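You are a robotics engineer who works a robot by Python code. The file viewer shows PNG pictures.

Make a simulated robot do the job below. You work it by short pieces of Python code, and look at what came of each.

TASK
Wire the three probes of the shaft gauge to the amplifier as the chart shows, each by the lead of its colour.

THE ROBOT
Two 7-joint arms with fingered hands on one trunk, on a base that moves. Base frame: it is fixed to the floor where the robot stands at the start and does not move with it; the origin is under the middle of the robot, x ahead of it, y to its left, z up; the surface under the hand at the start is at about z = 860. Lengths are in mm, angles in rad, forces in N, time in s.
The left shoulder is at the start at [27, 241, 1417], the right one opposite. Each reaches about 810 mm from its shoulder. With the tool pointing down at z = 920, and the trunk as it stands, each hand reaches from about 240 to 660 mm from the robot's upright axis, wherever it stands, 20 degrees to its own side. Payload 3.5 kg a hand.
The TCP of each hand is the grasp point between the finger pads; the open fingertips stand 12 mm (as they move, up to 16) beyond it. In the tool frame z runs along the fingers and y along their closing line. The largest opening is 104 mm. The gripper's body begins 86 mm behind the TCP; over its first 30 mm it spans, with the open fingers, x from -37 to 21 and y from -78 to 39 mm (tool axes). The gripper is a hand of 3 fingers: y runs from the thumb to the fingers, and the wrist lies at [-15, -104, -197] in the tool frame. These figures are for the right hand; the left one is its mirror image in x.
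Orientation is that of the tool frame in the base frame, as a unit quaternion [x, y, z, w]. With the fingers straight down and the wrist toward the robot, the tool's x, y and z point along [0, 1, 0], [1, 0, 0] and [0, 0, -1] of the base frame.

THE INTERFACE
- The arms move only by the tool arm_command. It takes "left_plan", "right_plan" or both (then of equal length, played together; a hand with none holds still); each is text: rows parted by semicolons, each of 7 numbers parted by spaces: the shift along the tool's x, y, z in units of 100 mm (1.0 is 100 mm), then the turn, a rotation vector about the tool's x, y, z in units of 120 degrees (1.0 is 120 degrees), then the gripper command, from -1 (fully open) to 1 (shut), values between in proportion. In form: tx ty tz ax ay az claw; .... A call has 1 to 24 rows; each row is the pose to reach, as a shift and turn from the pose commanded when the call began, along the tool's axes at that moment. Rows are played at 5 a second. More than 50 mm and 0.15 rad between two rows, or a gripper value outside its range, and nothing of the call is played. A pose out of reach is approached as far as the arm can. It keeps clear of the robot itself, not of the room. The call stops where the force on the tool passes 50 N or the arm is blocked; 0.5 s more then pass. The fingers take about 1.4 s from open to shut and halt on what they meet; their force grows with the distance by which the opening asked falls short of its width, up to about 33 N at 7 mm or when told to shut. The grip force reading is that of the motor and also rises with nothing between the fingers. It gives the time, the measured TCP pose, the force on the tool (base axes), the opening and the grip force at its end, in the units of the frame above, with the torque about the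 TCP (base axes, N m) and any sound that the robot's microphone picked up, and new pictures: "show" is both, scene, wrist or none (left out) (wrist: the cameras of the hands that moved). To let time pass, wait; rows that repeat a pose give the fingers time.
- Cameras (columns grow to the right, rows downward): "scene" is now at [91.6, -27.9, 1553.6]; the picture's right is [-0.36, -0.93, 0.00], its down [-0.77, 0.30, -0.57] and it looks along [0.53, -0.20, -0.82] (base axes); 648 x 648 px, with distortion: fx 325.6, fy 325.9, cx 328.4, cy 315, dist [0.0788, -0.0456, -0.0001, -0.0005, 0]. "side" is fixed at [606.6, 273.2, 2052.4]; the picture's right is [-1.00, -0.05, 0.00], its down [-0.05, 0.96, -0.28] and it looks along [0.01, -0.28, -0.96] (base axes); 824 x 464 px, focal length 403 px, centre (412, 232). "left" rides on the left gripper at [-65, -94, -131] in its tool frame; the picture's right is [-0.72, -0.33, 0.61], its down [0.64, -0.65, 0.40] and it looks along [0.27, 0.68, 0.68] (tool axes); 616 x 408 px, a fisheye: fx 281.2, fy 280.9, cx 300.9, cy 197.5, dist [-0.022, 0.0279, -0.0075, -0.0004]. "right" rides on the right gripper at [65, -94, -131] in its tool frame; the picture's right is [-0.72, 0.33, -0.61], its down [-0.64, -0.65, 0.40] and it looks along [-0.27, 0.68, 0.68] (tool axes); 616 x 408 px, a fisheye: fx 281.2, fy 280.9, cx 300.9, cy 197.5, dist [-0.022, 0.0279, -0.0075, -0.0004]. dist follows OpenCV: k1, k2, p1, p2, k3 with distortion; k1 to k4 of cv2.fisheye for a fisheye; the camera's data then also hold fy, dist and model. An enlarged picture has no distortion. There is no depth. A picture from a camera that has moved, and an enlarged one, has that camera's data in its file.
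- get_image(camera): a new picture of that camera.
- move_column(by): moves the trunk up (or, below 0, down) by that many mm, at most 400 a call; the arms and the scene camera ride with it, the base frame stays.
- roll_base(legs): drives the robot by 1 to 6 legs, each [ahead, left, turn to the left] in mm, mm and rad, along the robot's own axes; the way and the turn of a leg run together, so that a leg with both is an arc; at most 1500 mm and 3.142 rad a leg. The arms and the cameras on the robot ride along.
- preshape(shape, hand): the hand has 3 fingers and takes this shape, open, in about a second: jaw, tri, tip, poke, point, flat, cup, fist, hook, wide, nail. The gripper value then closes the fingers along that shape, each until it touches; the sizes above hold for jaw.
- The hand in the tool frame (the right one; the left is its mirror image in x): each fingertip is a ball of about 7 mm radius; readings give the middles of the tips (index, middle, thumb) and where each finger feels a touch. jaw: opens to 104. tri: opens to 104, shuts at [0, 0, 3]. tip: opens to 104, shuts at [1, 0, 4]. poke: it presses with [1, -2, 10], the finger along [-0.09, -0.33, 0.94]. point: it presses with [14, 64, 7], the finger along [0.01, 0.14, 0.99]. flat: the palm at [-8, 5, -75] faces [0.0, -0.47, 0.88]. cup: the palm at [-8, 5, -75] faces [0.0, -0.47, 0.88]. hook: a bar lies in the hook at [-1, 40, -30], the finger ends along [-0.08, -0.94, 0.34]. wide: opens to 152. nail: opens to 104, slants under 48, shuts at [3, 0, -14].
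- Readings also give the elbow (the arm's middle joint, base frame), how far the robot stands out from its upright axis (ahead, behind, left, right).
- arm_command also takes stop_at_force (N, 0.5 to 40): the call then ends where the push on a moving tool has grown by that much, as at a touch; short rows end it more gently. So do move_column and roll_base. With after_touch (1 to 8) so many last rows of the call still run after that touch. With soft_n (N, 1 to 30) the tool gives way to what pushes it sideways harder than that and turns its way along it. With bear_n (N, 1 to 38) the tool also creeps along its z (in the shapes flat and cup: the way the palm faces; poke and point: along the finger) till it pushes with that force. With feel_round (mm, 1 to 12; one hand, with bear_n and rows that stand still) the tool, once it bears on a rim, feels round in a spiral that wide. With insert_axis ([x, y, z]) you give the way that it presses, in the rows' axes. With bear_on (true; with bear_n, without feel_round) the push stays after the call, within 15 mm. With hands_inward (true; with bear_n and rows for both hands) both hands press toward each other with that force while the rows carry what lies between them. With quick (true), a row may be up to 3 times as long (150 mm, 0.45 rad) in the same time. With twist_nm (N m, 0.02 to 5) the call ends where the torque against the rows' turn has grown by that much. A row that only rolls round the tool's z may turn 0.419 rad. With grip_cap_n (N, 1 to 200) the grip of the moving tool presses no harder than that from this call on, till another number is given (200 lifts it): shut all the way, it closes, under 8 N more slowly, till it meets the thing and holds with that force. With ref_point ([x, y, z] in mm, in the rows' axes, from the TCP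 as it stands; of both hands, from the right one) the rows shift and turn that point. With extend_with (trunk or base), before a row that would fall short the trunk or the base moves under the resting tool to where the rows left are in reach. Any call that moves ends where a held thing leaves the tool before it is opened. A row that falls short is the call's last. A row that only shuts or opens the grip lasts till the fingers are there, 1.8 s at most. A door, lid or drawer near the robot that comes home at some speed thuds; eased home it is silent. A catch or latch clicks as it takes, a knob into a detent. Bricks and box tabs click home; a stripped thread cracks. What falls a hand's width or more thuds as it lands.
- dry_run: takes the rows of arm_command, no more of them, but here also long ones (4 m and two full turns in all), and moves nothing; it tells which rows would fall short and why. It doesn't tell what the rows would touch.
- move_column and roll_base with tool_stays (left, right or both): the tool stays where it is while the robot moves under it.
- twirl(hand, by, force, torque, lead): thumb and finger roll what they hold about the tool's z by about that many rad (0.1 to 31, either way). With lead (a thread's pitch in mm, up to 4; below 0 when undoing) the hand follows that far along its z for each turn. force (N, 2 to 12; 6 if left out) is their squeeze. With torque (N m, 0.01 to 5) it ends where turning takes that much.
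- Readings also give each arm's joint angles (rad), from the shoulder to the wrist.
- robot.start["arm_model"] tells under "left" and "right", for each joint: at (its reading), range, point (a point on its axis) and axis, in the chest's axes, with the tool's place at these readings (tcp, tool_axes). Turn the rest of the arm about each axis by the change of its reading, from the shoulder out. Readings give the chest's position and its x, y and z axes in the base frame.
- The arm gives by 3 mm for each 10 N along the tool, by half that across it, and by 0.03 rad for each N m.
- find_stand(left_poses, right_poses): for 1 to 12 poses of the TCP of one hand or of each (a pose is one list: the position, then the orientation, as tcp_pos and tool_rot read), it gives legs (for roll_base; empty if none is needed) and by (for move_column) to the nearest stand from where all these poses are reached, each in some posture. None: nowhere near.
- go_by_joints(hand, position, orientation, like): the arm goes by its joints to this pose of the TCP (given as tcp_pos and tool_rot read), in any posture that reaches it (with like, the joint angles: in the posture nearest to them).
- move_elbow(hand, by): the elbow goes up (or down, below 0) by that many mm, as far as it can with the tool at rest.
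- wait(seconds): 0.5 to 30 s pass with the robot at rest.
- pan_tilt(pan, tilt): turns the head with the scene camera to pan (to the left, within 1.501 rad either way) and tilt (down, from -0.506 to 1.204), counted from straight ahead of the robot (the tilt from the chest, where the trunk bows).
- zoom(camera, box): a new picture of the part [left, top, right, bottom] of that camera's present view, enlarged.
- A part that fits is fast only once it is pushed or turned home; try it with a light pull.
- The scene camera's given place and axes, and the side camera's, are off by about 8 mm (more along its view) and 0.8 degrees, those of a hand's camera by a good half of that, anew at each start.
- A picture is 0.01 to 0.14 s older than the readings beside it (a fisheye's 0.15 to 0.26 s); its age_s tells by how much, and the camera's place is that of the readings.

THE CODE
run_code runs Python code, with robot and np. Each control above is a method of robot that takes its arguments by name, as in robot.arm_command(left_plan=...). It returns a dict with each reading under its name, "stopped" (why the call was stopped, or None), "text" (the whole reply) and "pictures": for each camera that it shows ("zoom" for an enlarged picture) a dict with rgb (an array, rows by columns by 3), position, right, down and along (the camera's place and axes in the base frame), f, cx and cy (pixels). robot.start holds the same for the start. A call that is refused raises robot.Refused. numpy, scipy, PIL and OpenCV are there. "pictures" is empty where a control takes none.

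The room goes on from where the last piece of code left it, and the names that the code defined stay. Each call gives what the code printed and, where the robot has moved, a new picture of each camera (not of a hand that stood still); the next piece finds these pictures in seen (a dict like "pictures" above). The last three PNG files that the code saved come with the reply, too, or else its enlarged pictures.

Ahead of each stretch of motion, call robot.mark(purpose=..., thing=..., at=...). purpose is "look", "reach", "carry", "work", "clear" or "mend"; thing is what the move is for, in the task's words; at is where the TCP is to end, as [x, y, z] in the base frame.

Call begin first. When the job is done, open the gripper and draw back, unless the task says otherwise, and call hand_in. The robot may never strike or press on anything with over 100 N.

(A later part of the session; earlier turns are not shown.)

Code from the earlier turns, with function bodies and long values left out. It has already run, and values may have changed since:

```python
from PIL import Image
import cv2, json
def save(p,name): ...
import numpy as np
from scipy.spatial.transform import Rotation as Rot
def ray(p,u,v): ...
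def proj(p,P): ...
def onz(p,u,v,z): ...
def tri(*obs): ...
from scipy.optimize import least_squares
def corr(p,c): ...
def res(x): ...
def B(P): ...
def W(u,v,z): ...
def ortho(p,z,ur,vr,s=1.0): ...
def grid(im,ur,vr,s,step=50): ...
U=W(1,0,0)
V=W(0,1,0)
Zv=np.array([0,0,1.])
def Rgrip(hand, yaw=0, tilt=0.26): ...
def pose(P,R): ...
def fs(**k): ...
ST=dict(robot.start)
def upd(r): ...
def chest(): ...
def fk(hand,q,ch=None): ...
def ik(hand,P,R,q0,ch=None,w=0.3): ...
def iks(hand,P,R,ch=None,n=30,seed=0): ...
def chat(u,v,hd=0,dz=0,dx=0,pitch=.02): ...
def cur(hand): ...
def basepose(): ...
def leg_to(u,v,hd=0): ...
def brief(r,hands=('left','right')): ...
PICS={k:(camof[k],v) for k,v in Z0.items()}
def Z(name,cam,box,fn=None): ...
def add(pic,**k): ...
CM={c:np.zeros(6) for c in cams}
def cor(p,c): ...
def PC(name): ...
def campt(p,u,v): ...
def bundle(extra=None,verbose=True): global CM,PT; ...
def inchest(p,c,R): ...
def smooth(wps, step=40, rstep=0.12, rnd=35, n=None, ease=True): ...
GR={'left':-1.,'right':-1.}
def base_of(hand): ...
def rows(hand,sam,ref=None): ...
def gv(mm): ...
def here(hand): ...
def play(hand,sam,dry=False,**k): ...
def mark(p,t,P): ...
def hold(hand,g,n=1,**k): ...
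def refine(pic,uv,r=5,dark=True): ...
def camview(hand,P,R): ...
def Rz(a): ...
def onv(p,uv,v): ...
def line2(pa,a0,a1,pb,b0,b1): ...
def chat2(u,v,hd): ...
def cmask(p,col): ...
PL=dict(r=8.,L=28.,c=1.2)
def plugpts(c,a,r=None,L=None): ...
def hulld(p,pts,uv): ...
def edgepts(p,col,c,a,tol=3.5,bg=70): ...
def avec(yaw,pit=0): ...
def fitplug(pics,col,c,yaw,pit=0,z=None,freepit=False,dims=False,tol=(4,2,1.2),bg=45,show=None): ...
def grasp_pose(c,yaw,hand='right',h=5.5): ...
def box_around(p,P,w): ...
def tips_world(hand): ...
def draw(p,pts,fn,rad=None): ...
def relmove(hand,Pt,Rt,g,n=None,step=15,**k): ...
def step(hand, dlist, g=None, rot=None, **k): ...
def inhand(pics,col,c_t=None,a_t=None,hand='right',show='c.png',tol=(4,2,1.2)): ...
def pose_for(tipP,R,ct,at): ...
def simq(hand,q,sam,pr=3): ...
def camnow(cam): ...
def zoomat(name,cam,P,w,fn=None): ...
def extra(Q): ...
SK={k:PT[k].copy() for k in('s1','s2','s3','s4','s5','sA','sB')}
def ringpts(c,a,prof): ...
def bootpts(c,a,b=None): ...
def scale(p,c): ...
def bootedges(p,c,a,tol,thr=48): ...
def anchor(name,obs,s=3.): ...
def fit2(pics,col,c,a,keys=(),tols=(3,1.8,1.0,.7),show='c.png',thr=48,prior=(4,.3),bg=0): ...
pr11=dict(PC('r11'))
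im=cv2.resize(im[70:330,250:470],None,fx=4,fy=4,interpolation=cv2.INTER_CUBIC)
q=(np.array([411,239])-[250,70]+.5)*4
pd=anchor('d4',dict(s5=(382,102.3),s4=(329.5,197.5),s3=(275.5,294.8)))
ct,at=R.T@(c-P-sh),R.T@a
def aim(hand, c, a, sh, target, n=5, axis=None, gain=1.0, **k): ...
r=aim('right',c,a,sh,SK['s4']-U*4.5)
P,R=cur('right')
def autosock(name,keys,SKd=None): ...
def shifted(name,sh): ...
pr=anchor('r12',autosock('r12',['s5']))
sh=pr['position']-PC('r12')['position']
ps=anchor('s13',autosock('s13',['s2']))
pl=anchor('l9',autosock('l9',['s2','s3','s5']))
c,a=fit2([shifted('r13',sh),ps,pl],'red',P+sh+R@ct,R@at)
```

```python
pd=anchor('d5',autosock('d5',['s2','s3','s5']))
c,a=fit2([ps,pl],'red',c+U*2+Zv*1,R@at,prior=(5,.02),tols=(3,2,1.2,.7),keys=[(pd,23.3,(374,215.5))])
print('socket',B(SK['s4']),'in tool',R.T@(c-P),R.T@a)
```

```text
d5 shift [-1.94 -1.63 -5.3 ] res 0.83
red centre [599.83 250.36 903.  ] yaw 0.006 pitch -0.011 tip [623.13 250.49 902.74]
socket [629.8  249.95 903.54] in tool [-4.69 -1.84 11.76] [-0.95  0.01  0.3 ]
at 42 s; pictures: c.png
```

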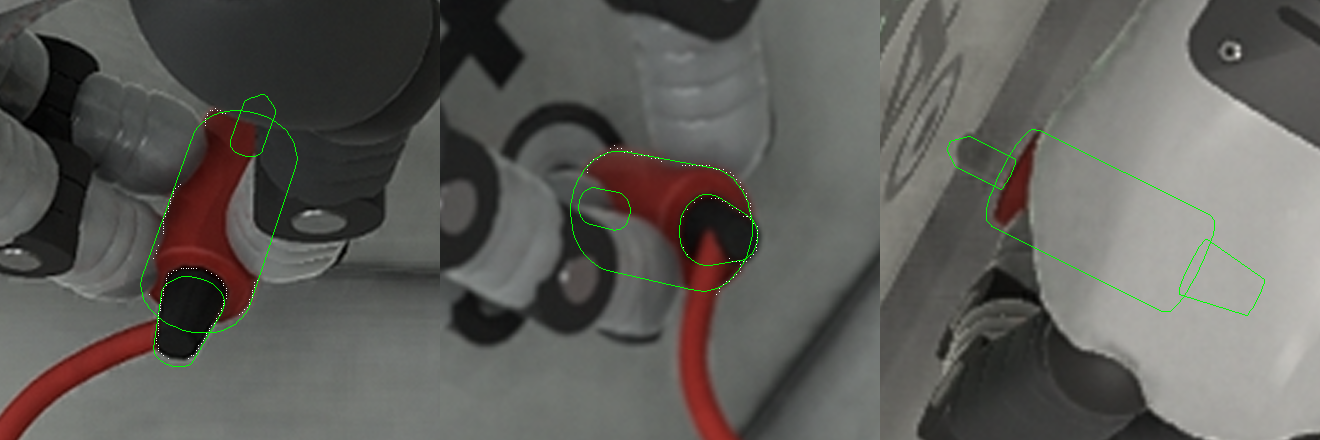

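```python
P4=cur('right')[0]
mark('work','red lead into channel 4',P4+U*15)
r=step('right',[U*d-V*.3+Zv*.3 for d in np.arange(2,17,2.)],stop_at_force=7); print(r['right_fingertips'],r.get('right_touch')); print('moved',B(cur('right')[0]-P4))
P,R=cur('right')
zoomat('s14','scene',P,54,'a.png');zoomat('l10','left',P,45,'b.png');zoomat('d6','side',P+U*10,39,'c.png')
```

```text
t 44.3 stopped stopped in row 8 (right hand): the force on the tool changed by as much as was asked; the commanded pose now lies on the row's line, as far along as the tool got
right uvz [601.13 251.84 913.4 ] F [-2.69 -0.38  0.8 ] T [ 0.    0.01 -0.03] open 6.0 gf 17.8 q [0.948, 0.819, -0.906, 1.712, 0.897, -1.028, -0.14] elb [ 511. -131. 1081.]
 err [-6.79 -0.03  0.2 ] rot 0.006
  > right joints allow a turn about the tool's z of: [3.665, -2.618]
  > stopped in row 8 (right hand): the force on the tool changed by as much as was asked; the commanded pose now lies on the row's line, as far along as the tool got
[[4.4, 9.5, 3.7], [-11.1, 8.1, 4.2], [-0.2, -12.5, 2.5]] [[5.4, 5.1, 5.2], [-9.6, 5.5, 9.3], [1.4, -8.3, 5.3]]
moved [ 9.21 -0.33  0.5 ]
at 44 s; pictures: scene, right, side, a.png, b.png, c.png
```

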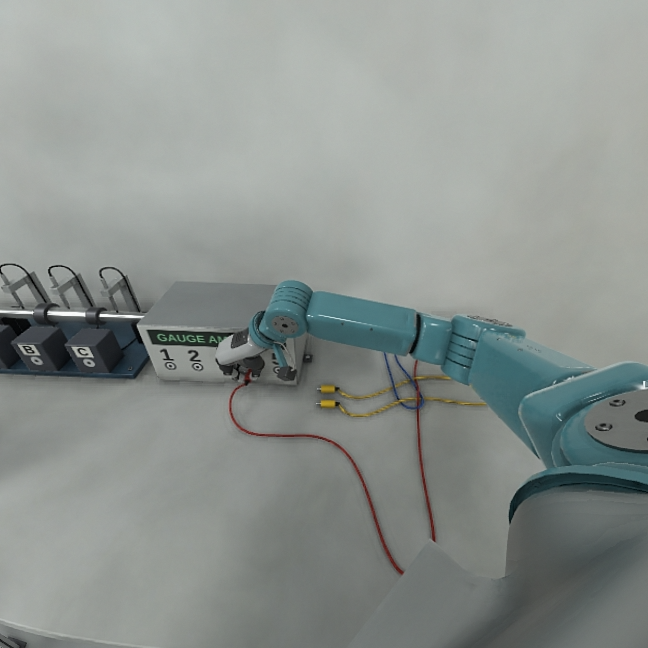

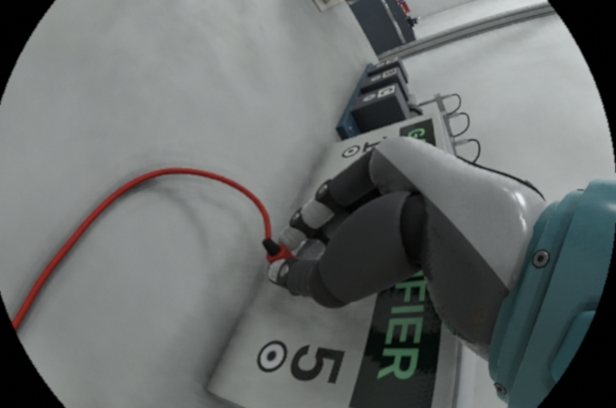

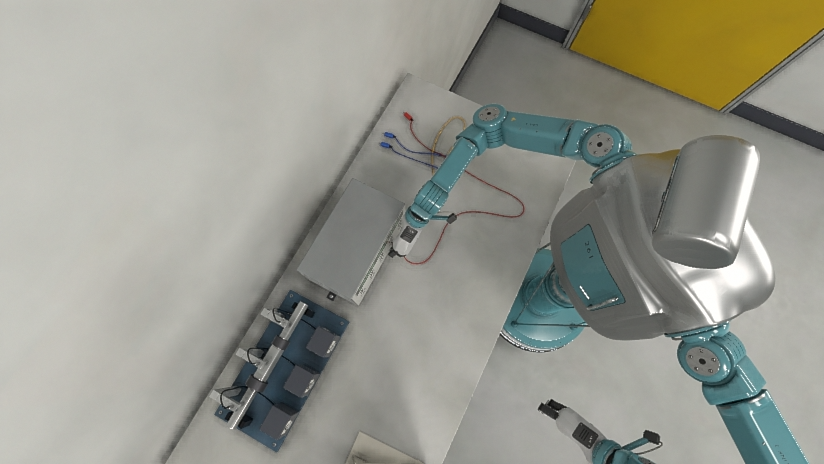

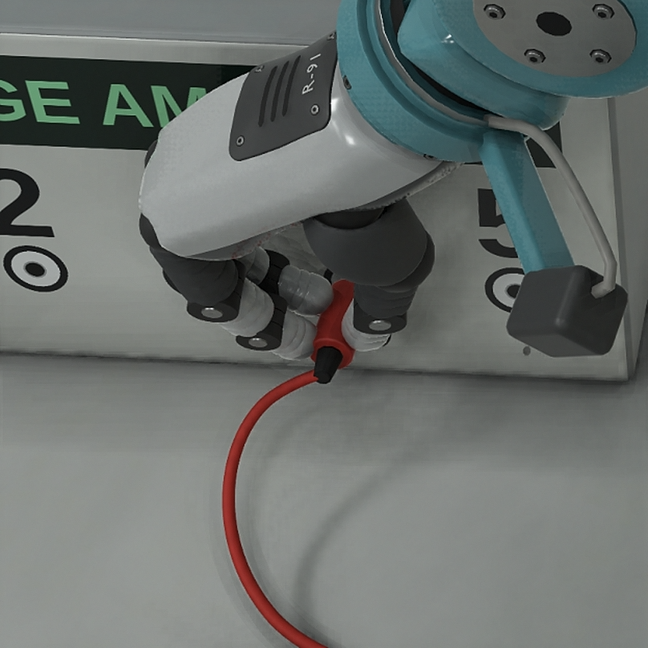

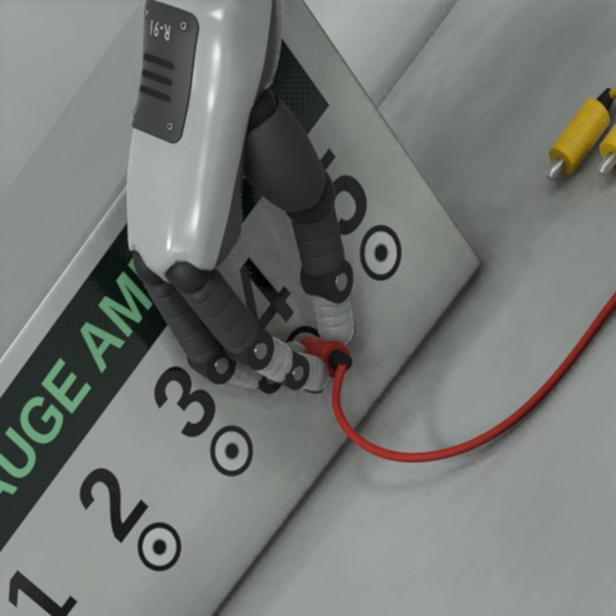

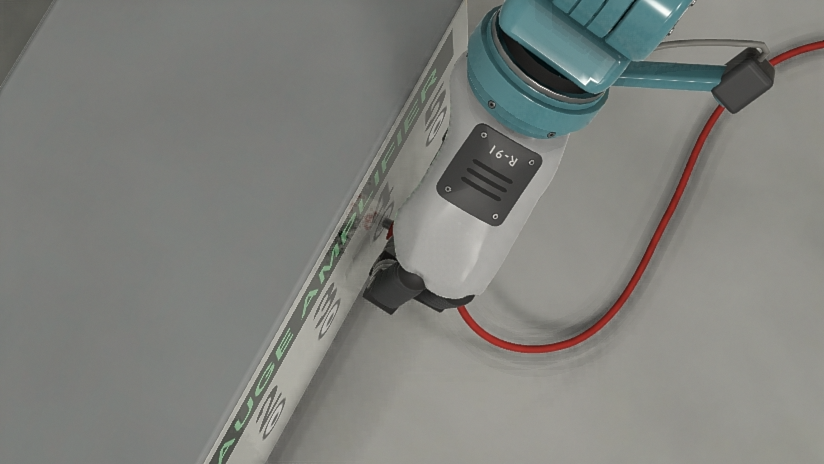

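```python
def crop(name,P,w,k=8,pts=(),p=None):
    p=p or PC(name); u,v=proj(p,P); M=np.array([[k,0,w*k-u*k],[0,k,w*k-v*k]],float)
    im=cv2.warpAffine(np.asarray(p['rgb']).astype(np.uint8),M,(2*w*k,2*w*k),flags=cv2.INTER_CUBIC)
    for Q in pts: cv2.circle(im,tuple((proj(p,Q)*k+M[:,2]).round().astype(int)),3,(0,255,0),1)
    return im
dsh=anchor('d4',dict(s5=(382,102.3),s4=(329.5,197.5),s3=(275.5,294.8)))['position']-PC('d4')['position']
Image.fromarray(np.hstack([crop(n,SK['s4']-U*6,40,7,[SK['s4'],SK['s4']-U*5,SK['s4']-U*10],shifted(n,dsh)) for n in('d5','d6')])).save('a.png')
Z('r14','right',[245,215,335,305],'b.png')
ps=anchor('s14',autosock('s14',['s2'])); pl=anchor('l10',autosock('l10',['s2','s3','s5']))
c,a=fit2([ps,pl],'red',c+U*9,a,prior=(5,.1),tols=(3,2,1.2,.7))
```

```text
d4 shift [-0.39 -0.72 -0.03] res 0.05
s14 shift [-0.02 -0.41 -0.27] res 0.0
l10 shift [ 0.73  0.11 -0.79] res 0.24
red centre [610.55 250.27 903.96] yaw 0.01 pitch 0.005 tip [633.85 250.5  904.06]
at 44 s; pictures: a.png, b.png, c.png
```

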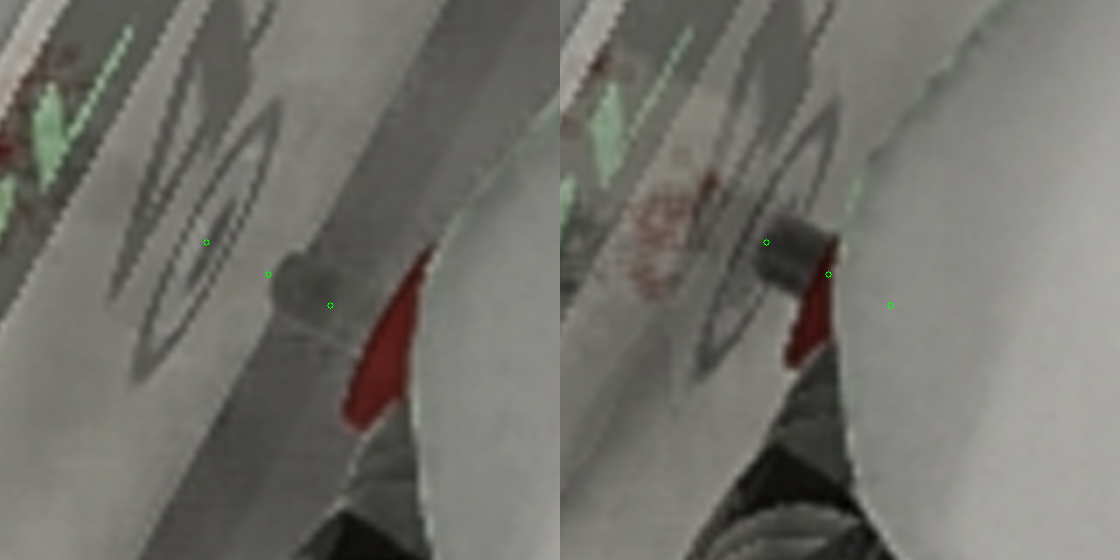

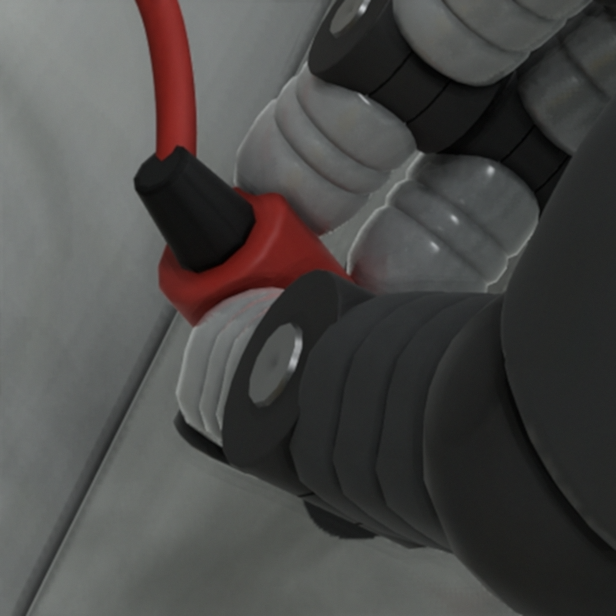

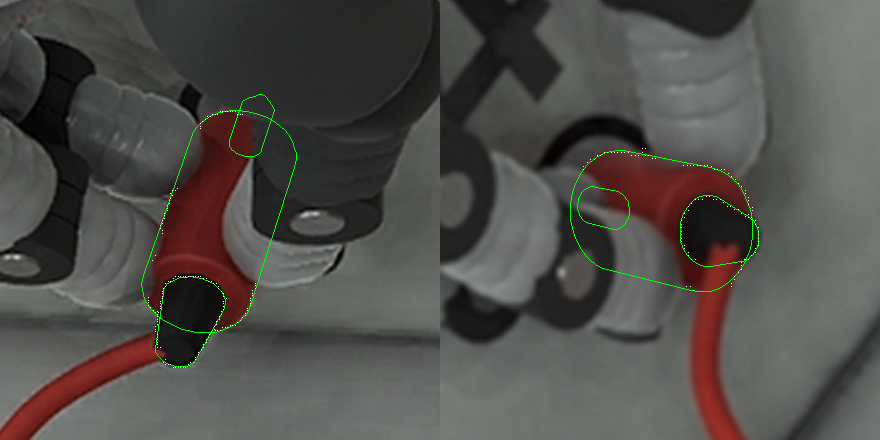

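```python
r=step('right',[U*d for d in np.arange(1.5,12.1,1.5)],stop_at_force=17); print(r['right_fingertips'],r.get('right_touch')); print('moved',B(cur('right')[0]-P4))
P,R=cur('right')
zoomat('s15','scene',P,54);zoomat('l11','left',P,45);zoomat('d7','side',P+U*10,39);Z('r15','right',[245,215,335,305],'b.png')
Image.fromarray(np.hstack([crop(n,SK['s4']-U*6,40,7,[SK['s4'],SK['s4']-U*5,SK['s4']-U*10],shifted(n,dsh)) for n in('d6','d7')])).save('a.png')
ps=anchor('s15',autosock('s15',['s2'])); pl=anchor('l11',autosock('l11',['s2','s3','s5']))
c,a=fit2([ps,pl],'red',c+U*4,a,prior=(5,.1),tols=(3,2,1.2,.7))
```

```text
t 46.4 stopped None
right uvz [611.21 254.35 917.6 ] F [-6.21  1.95  7.5 ] T [-0.   -0.02  0.03] open 1.6 gf 5.2 q [0.963, 0.815, -0.901, 1.676, 0.927, -1.023, -0.178] elb [ 513. -125. 1083.]
 err [-1.91  2.51  4.2 ] rot 0.005
  > right joints allow a turn about the tool's z of: [3.491, -1.92]
[[6.1, 4.5, 4.0], [-10.3, 3.8, 2.5], [0.7, -6.8, 2.6]] [None, [-8.3, 2.1, 9.7], [1.2, -2.9, 6.3]]
moved [19.29  2.18  4.7 ]
s15 shift [-0.11 -0.3  -0.29] res 0.0
l11 shift [-0.13  0.95 -1.41] res 0.32
red centre [610.59 250.14 900.41] yaw 0.005 pitch 0.191 tip [633.46 250.27 904.84]
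at 46 s; pictures: scene, right, side, b.png, a.png, c.png
```

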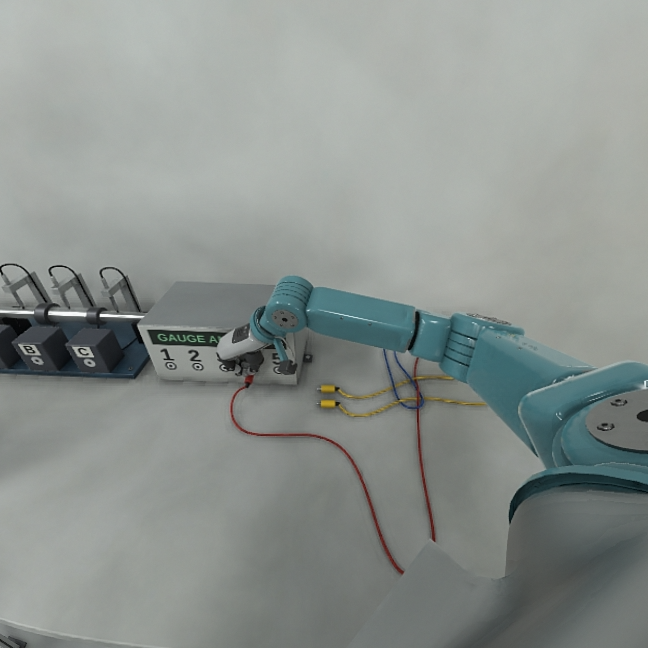

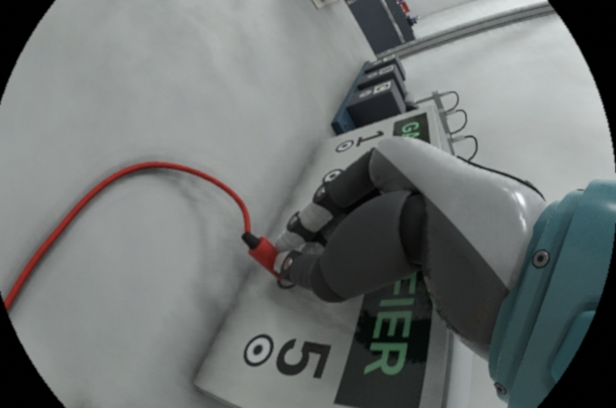

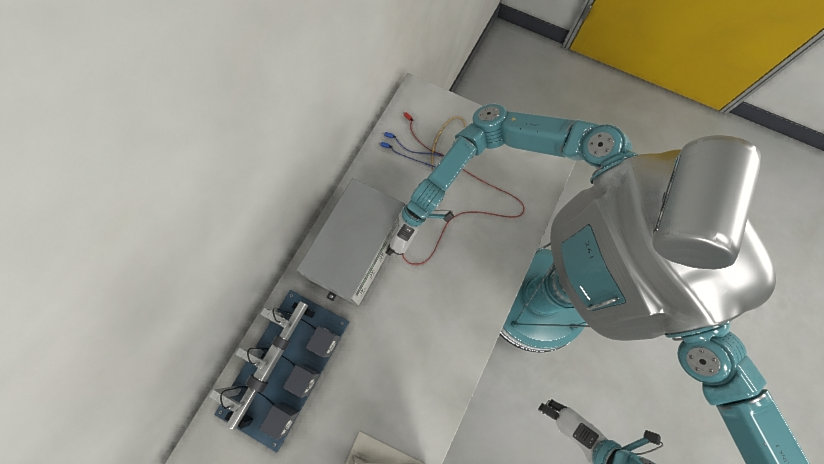

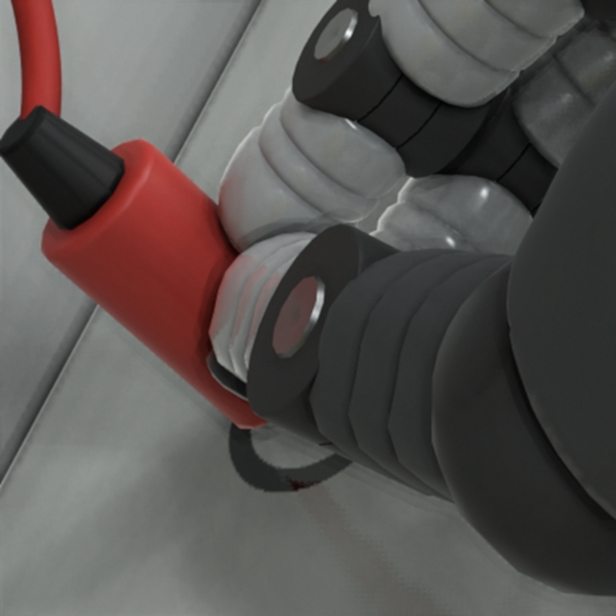

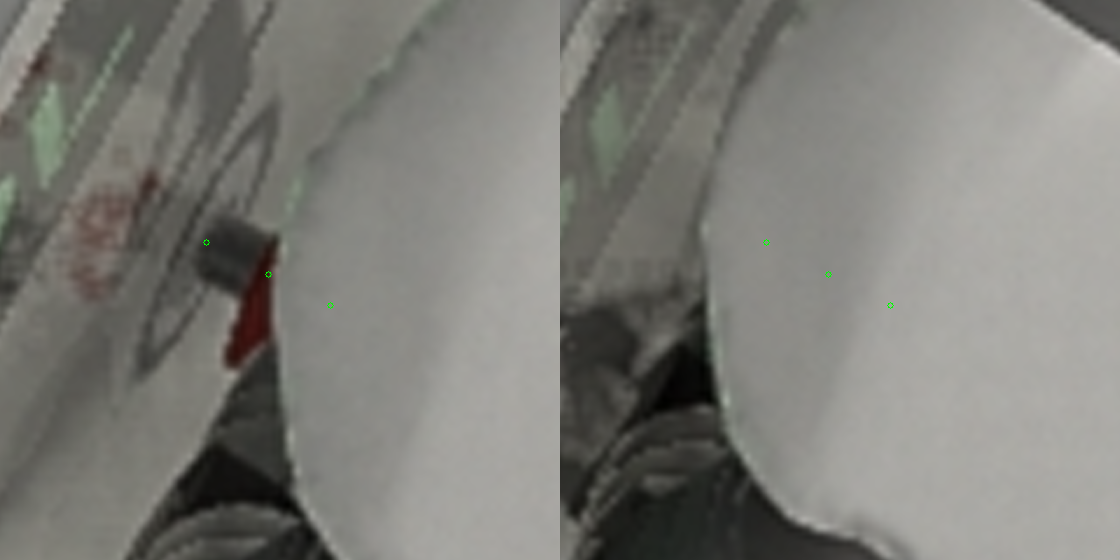

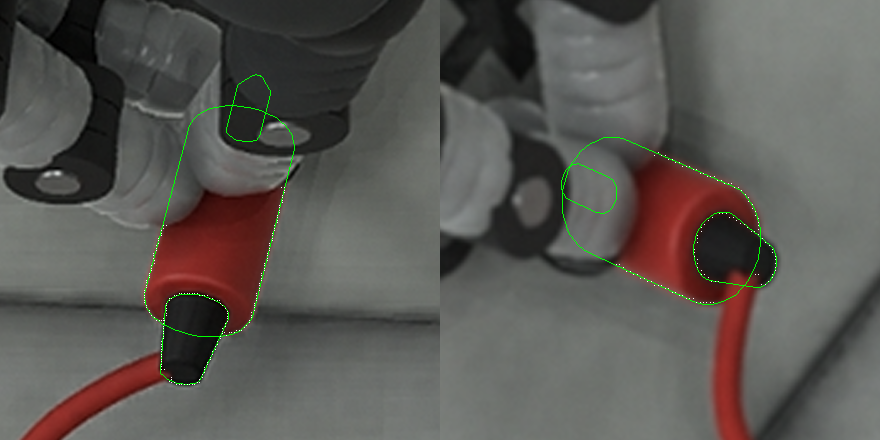

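```python
mark('mend','red lead',cur('right')[0]+Zv*3-U*3)
dl=[-U*1+V*1+Zv*2.5,-U*1.9+V*2+Zv*5,-U*1.9+V*2+Zv*7,-U*2.5+V*1+Zv*7,-U*4+Zv*7]
r=step('right',dl,g=[1,1,gv(10),gv(22),gv(30)]); print(r['right_fingertips'],r.get('right_touch'))
P,R=cur('right')
zoomat('s16','scene',P,54,'a.png');zoomat('l12','left',P,45);Z('r16','right',[225,205,335,315],'b.png')
ps=anchor('s16',autosock('s16',['s2'])); pl=anchor('l12',autosock('l12',['s2','s3','s5']))
c,a=fit2([ps,pl],'red',c,a,prior=(5,.2),tols=(3,2,1.2,.7))
```

```text
t 47.9 stopped None
right uvz [610.06 251.38 921.3 ] F [-1.23 -0.91 -0.4 ] T [-0.02 -0.02  0.01] open 29.2 gf 0.0 q [0.97, 0.819, -0.899, 1.688, 0.927, -1.042, -0.169] elb [ 513. -126. 1085.]
 err [ 2.85 -2.97 -3.3 ] rot 0.007
  > right joints allow a turn about the tool's z of: [3.491, -1.92]
[[6.0, 20.8, 4.2], [-10.8, 27.3, 3.7], [0.1, -22.1, 2.6]] [None, [-16.4, 26.0, 8.7], None]
s16 shift [-0.05 -0.29 -0.22] res 0.0
l12 shift [ 0.37 -0.61  0.12] res 0.27
red centre [610.37 250.08 901.6 ] yaw 0.004 pitch 0.129 tip [633.47 250.17 904.6 ]
at 48 s; pictures: scene, right, side, a.png, b.png, c.png
```

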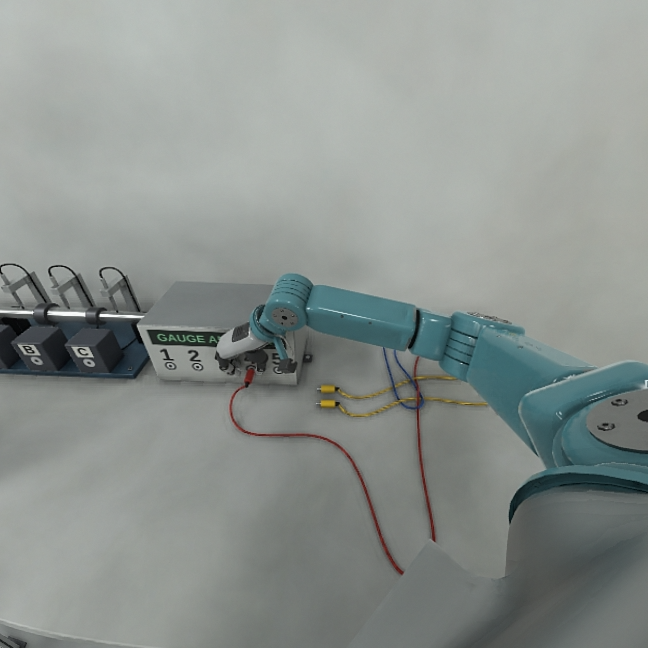

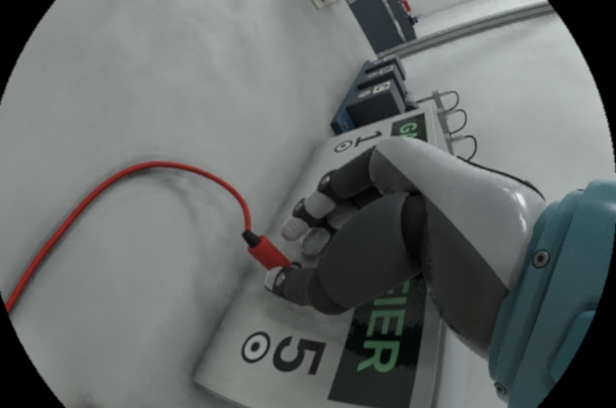

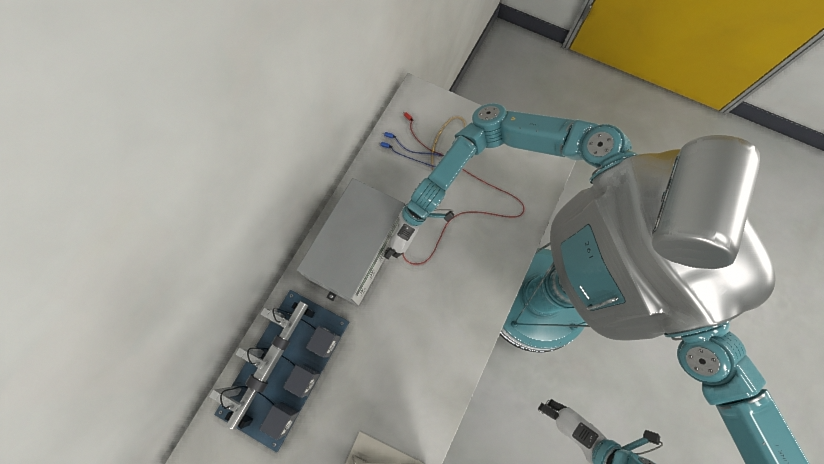

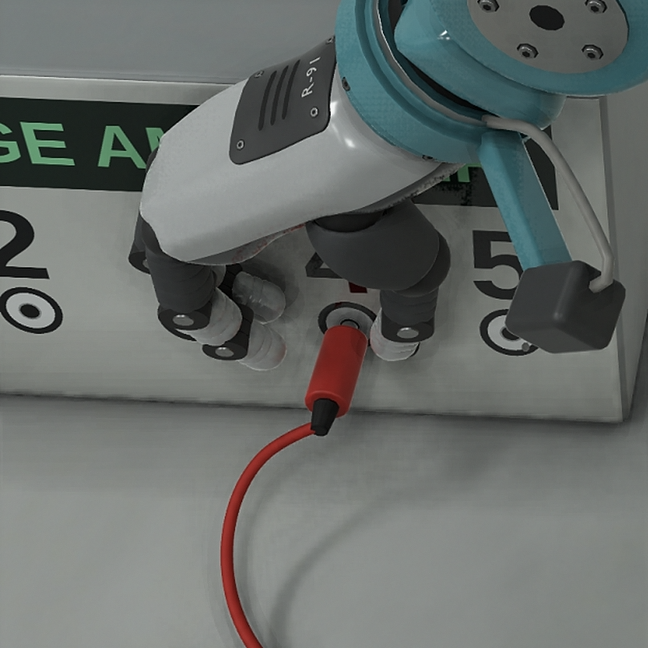

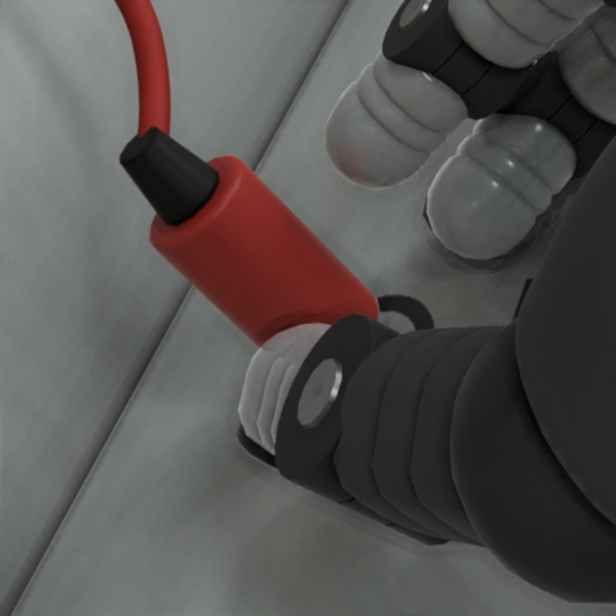

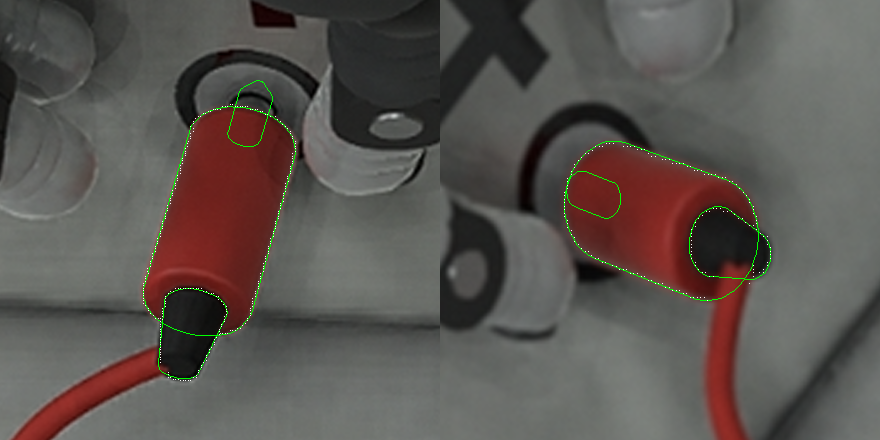

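```python
def handshift(name,col,c,a,s=2.):
    # shift of the hand's readings that lays the known plug over its picture
    p=PC(name); c2,a2=fit2([p],col,c,a,prior=(s,.01),show=None,tols=(3,2,1.2,.7)); return c-c2
sh=handshift('r16','red',c,a); print('sh',B(sh))
rel=.15; ct=np.array([-5.8,-1.3,3.9])
Rg=Rgrip('right',0.004,.129+rel); Pg=c-sh-Rg@ct; print(B(Pg))
P,R=cur('right'); d=Pg-P; dh=d-Zv*d[2]; g=gv(30)
mark('mend','red lead',Pg)
r=play('right',[(P+dh*.6,R,g),(P+dh+Zv*d[2]*.3,Rg,g),(P+dh+Zv*d[2]*.75,Rg,g),(Pg,Rg,g)]); print(r['right_fingertips'],r.get('right_touch'))
P,R=cur('right')
zoomat('s17','scene',P,54);zoomat('l13','left',P,45);Z('r17','right',[235,205,335,305])
ps=anchor('s17',autosock('s17',['s2'])); pl=anchor('l13',autosock('l13',['s2','s3','s5']))
sh=handshift('r17','red',c,a); print('sh',B(sh),'plug in tool',R.T@(c-P-sh),R.T@a)
tw=tips_world('right')+sh
draw(ps,tw,'a.png',7);draw(pl,tw,'b.png',7);draw(shifted('r17',sh),tw,'c.png',7)
print('along',(tw-c)@a,'above',(tw-c)@np.cross(a,V),'left',(tw-c)@V)
```

```text
red centre [608.5 249.8 902.5] yaw -0.001 pitch 0.124 tip [631.62 249.77 905.39]
sh [ 1.86  0.29 -0.9 ]
[601.85 251.07 904.65]
t 49.1 stopped None
right uvz [601.08 251.93 903.  ] F [ 0.4  -0.14  0.2 ] T [-0.03 -0.01 -0.02] open 29.0 gf 0.0 q [0.934, 0.81, -0.908, 1.693, 0.894, -1.016, -0.147] elb [ 509. -129. 1080.]
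 err [-0.76  0.86 -1.65] rot 0.006
  > right joints allow a turn about the tool's z of: [3.665, -2.094]
[[6.6, 21.9, 3.8], [-11.0, 22.1, 4.4], [0.0, -22.4, 2.9]] None
s17 shift [-0.05 -0.35 -0.26] res 0.0
l13 shift [-1.09 -0.32  0.49] res 0.32
red centre [609.22 248.82 900.91] yaw 0.0 pitch 0.123 tip [632.34 248.83 903.77]
sh [1.15 1.26 0.69] plug in tool [-7.22 -3.12  4.29] [-0.99  0.    0.15]
along [-13.67   3.81  -7.39] above [-1.67  0.45  0.27] left [ 24.99  25.23 -19.29]
at 49 s; pictures: scene, right, side, a.png, b.png, c.png
```

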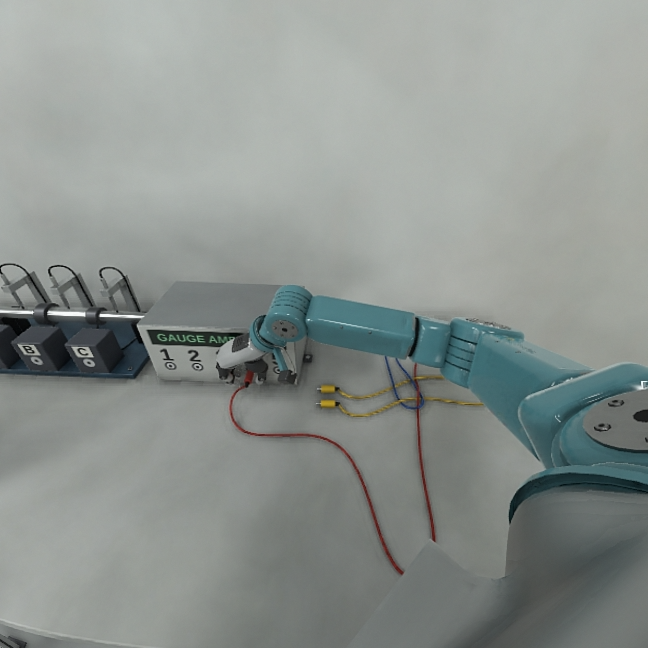

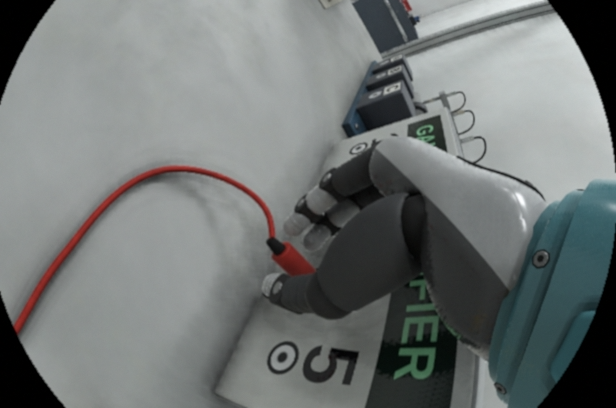

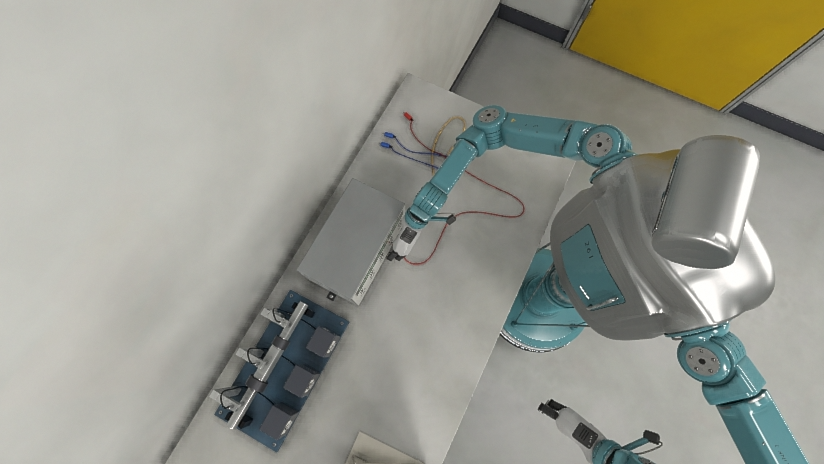

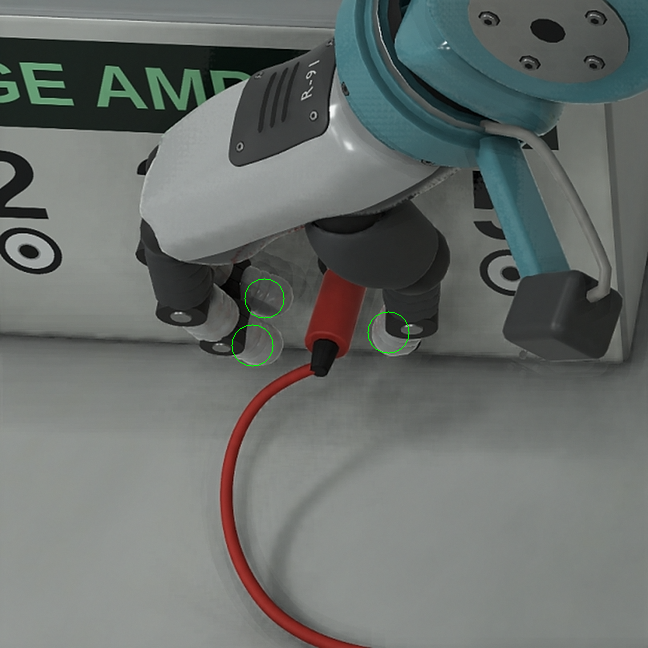

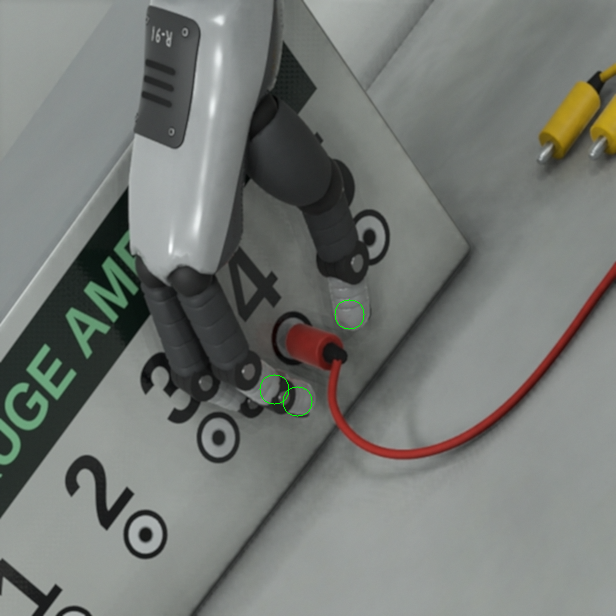

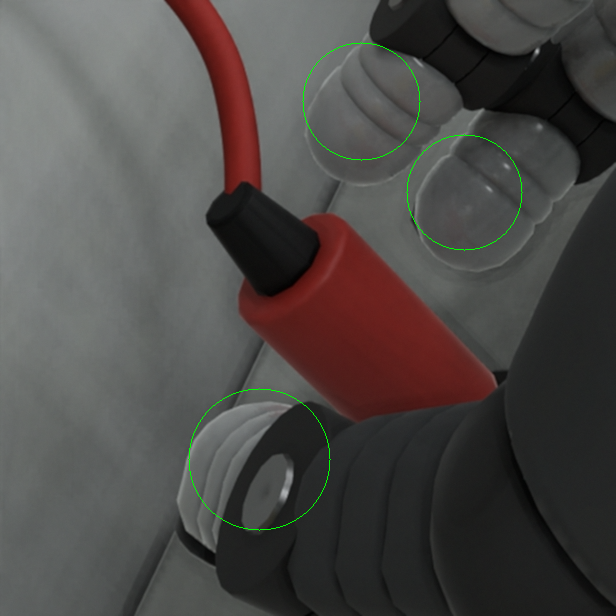

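```python
def camA(p): return np.array([p['right'],p['down'],p['along']]).T
MOUNT={}
for h in('left','right'):
    P0,R0_=np.array(robot.start[h+'_tcp_pos']),Rot.from_quat(robot.start[h+'_tool_rot']).as_matrix(); p=robot.start['pictures'][h]
    MOUNT[h]=(R0_.T@(p['position']-P0),R0_.T@camA(p)); print(h,MOUNT[h][0])
def toolof(p,h='right'):
    R=Rot.from_matrix(camA(p)@MOUNT[h][1].T).as_matrix(); return np.array(p['position'])-R@MOUNT[h][0],R
Pp,Rp=toolof(PICS['r17'][1]); print(B(Pp),B(P),Rot.from_matrix(Rp@R.T).as_rotvec()*1000)
for n in('r6','r7','r8','r9','r11','r13','r14','r16','r17'): print(n,B(toolof(PICS[n][1])[0]))
print(B(toolof(seen['right'])[0]))
```

```text
left [ -64.72  -94.42 -130.43]
right [  64.4   -93.03 -131.96]
[602.4  251.56 903.33] [601.08 251.93 903.  ] [ 0.33 -1.74  1.38]
r6 [ 790.97 -128.97  915.97]
r7 [ 795.6  -129.31  891.65]
r8 [ 798.13 -130.8   873.49]
r9 [ 799.03 -130.87  873.63]
r11 [551.99 250.11 912.06]
r13 [592.15 251.55 912.36]
r14 [601.05 252.41 913.98]
r16 [609.4  251.36 920.83]
r17 [602.4  251.56 903.33]
[602.4  251.56 903.33]
at 49 s; pictures: none, as the robot has not moved
```

```python
A0=np.array([[-.72,.33,-.61],[-.64,-.65,.40],[-.27,.68,.68]]).T
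Am=Rot.from_matrix([MOUNT['right'][1]]+[Rot.from_quat(qq).as_matrix().T@camA(PICS[n][1]) for n,qq in[('r17',ST['right_tool_rot'])]]).mean().as_matrix()
print(Am.T)
def toolcam(name,P=np.zeros(3),R=np.eye(3),t=None):
    p=dict(PICS[name][1]); A=R@Am; t=TC if t is None else t
    p['position']=P+R@np.array([65,-94,-131.])+A@t; p['right'],p['down'],p['along']=(A@Rot.from_rotvec(CM['right'][3:]).as_matrix()).T
    return p
cal=[('r7',[5.8,23.3,4.0],(370,203)),('r7',[-11.6,23.4,3.4],(428,251)),('r8',[6.1,19.7,4.4],(368,207)),('r8',[-11.3,21.1,4.1],(437,261)),('r16',[6.0,20.8,4.2],(378,135)),('r17',[6.6,21.9,3.8],(362,128)),('r17',[-11.0,22.1,4.4],(472,213))]
def f(t): return np.concatenate([(proj(toolcam(n,t=np.r_[t,CM['right'][2]]),q)-uv)/scale(toolcam(n,t=np.zeros(3)),np.array(q)) for n,q,uv in cal])
s=least_squares(f,np.zeros(2)); TC=np.r_[s.x,CM['right'][2]]; print(TC,s.fun.reshape(-1,2).tolist())
P,R=cur('right')
p=toolcam('r17',P,R); draw(p,tips_world('right'),'a.png',7)
c2,a2=fit2([p],'red',c,a,prior=(2,.01),show=None); print(R.T@(c2-P))
tw=tips_world('right'); print('along',(tw-c2)@a,'above',(tw-c2)@np.cross(a,V),'left',(tw-c2)@V)
```

```text
[[-0.72  0.33 -0.61]
 [-0.64 -0.65  0.4 ]
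 [-0.27  0.68  0.68]]
[ 1.36 -3.65 -0.59] [[-0.3916492130840543, 0.09493256927499827], [0.17311749883289398, 0.3155599835837332], [-0.5809844061897284, 0.44125799697387424], [-0.022565579256621816, 0.07202375703276641], [1.1604267409018187, -1.4807586489183615], [0.23232561850766054, -0.050513633895771626], [-0.5705066890136997, 0.6073496188565677]]
red centre [606.73 250.68 901.3 ] yaw -0.0 pitch 0.123 tip [629.85 250.67 904.15]
[-4.94 -1.26  3.22]
along [-11.25   6.23  -4.97] above [-2.37 -0.25 -0.43] left [ 23.14  23.37 -21.15]
at 49 s; pictures: a.png
```

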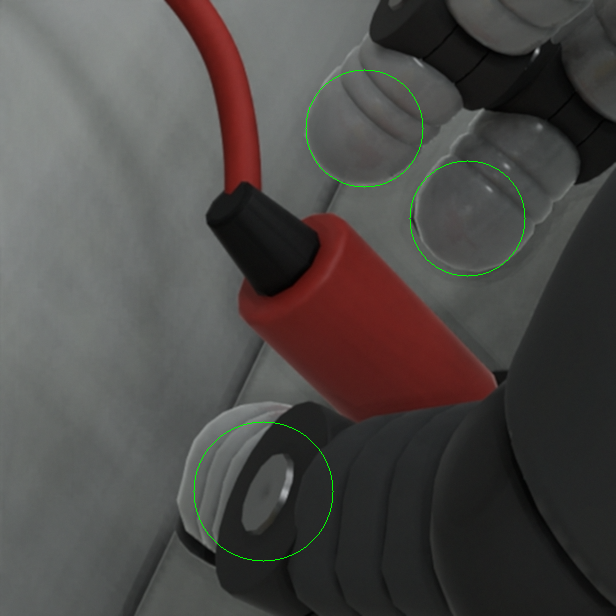

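```python
r=hold('right',1.0,grip_cap_n=30)
P,R=cur('right'); Z('r18','right',[235,205,335,305],'a.png')
c2,a2=fit2([toolcam('r18',P,R)],'red',c2,a,prior=(1.5,.03),show='c.png'); print(R.T@(c2-P),R.T@a2)
```

```text
t 50.6 stopped None
right uvz [601.   252.11 903.  ] F [-0.08  0.4  -0.4 ] T [0.   0.02 0.02] open 6.7 gf 29.9 q [0.934, 0.81, -0.908, 1.693, 0.895, -1.016, -0.148] elb [ 509. -129. 1080.]
 tips [[5.4, 7.6, 4.4], [-11.3, 10.0, 3.7], [0.9, -13.0, 1.9]] [('right_touch', [[6.3, 5.5, 2.1], [-11.0, 5.5, 2.4], [0.9, -9.8, 2.2]])]
red centre [606.31 249.99 905.01] yaw 0.007 pitch 0.079 tip [629.54 250.15 906.85]
[-5.66 -2.14 -0.44] [-0.98  0.    0.2 ]
at 51 s; pictures: scene, right, side, a.png, c.png
```

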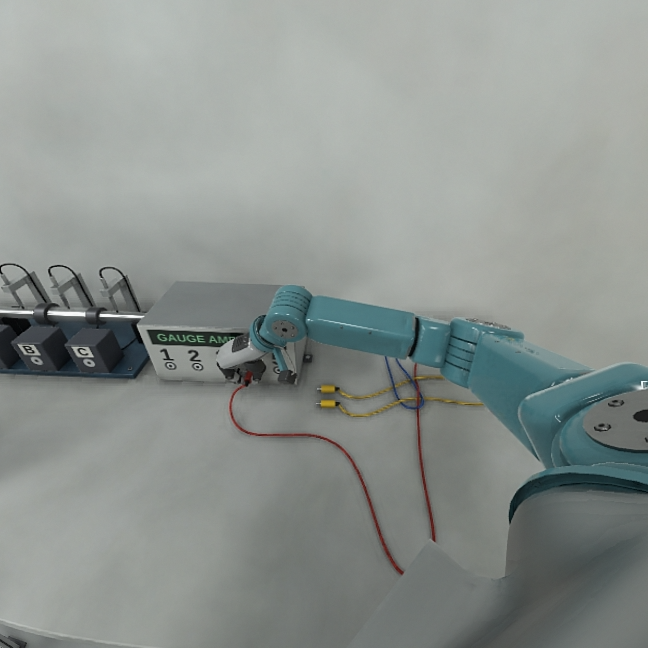

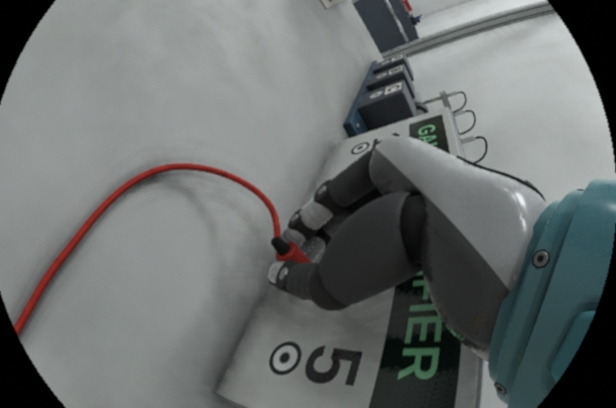

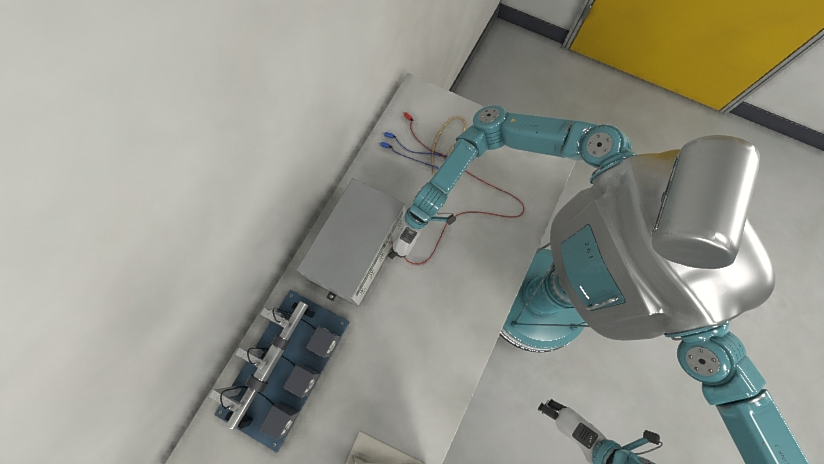

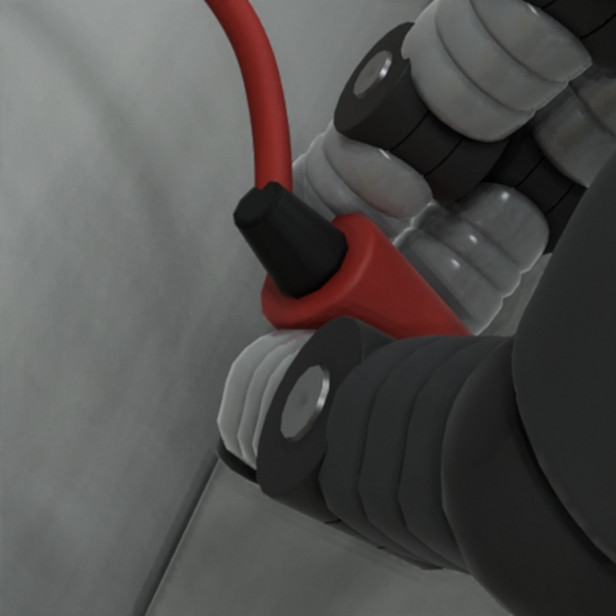

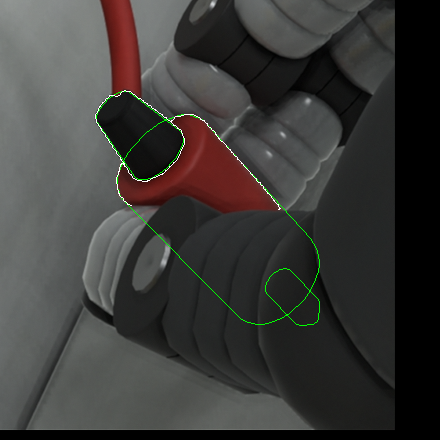

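```python
zoomat('s18','scene',P,54,'a.png');zoomat('l14','left',P,45,'b.png')
ps=anchor('s18',autosock('s18',['s2'])); pl=anchor('l14',autosock('l14',['s2','s3','s5']))
c,a=fit2([ps,pl],'red',c+Zv*2.5,avec(0,.03),prior=(4,.2),tols=(3,2,1.2,.7))
print(R.T@a)
```

```text
s18 shift [-0.11 -0.25 -0.26] res 0.0
l14 shift [-0.06 -0.41  0.1 ] res 0.28
red centre [609.76 249.86 903.22] yaw 0.018 pitch 0.049 tip [633.02 250.28 904.36]
[-0.97  0.01  0.23]
at 51 s; pictures: a.png, b.png, c.png
```

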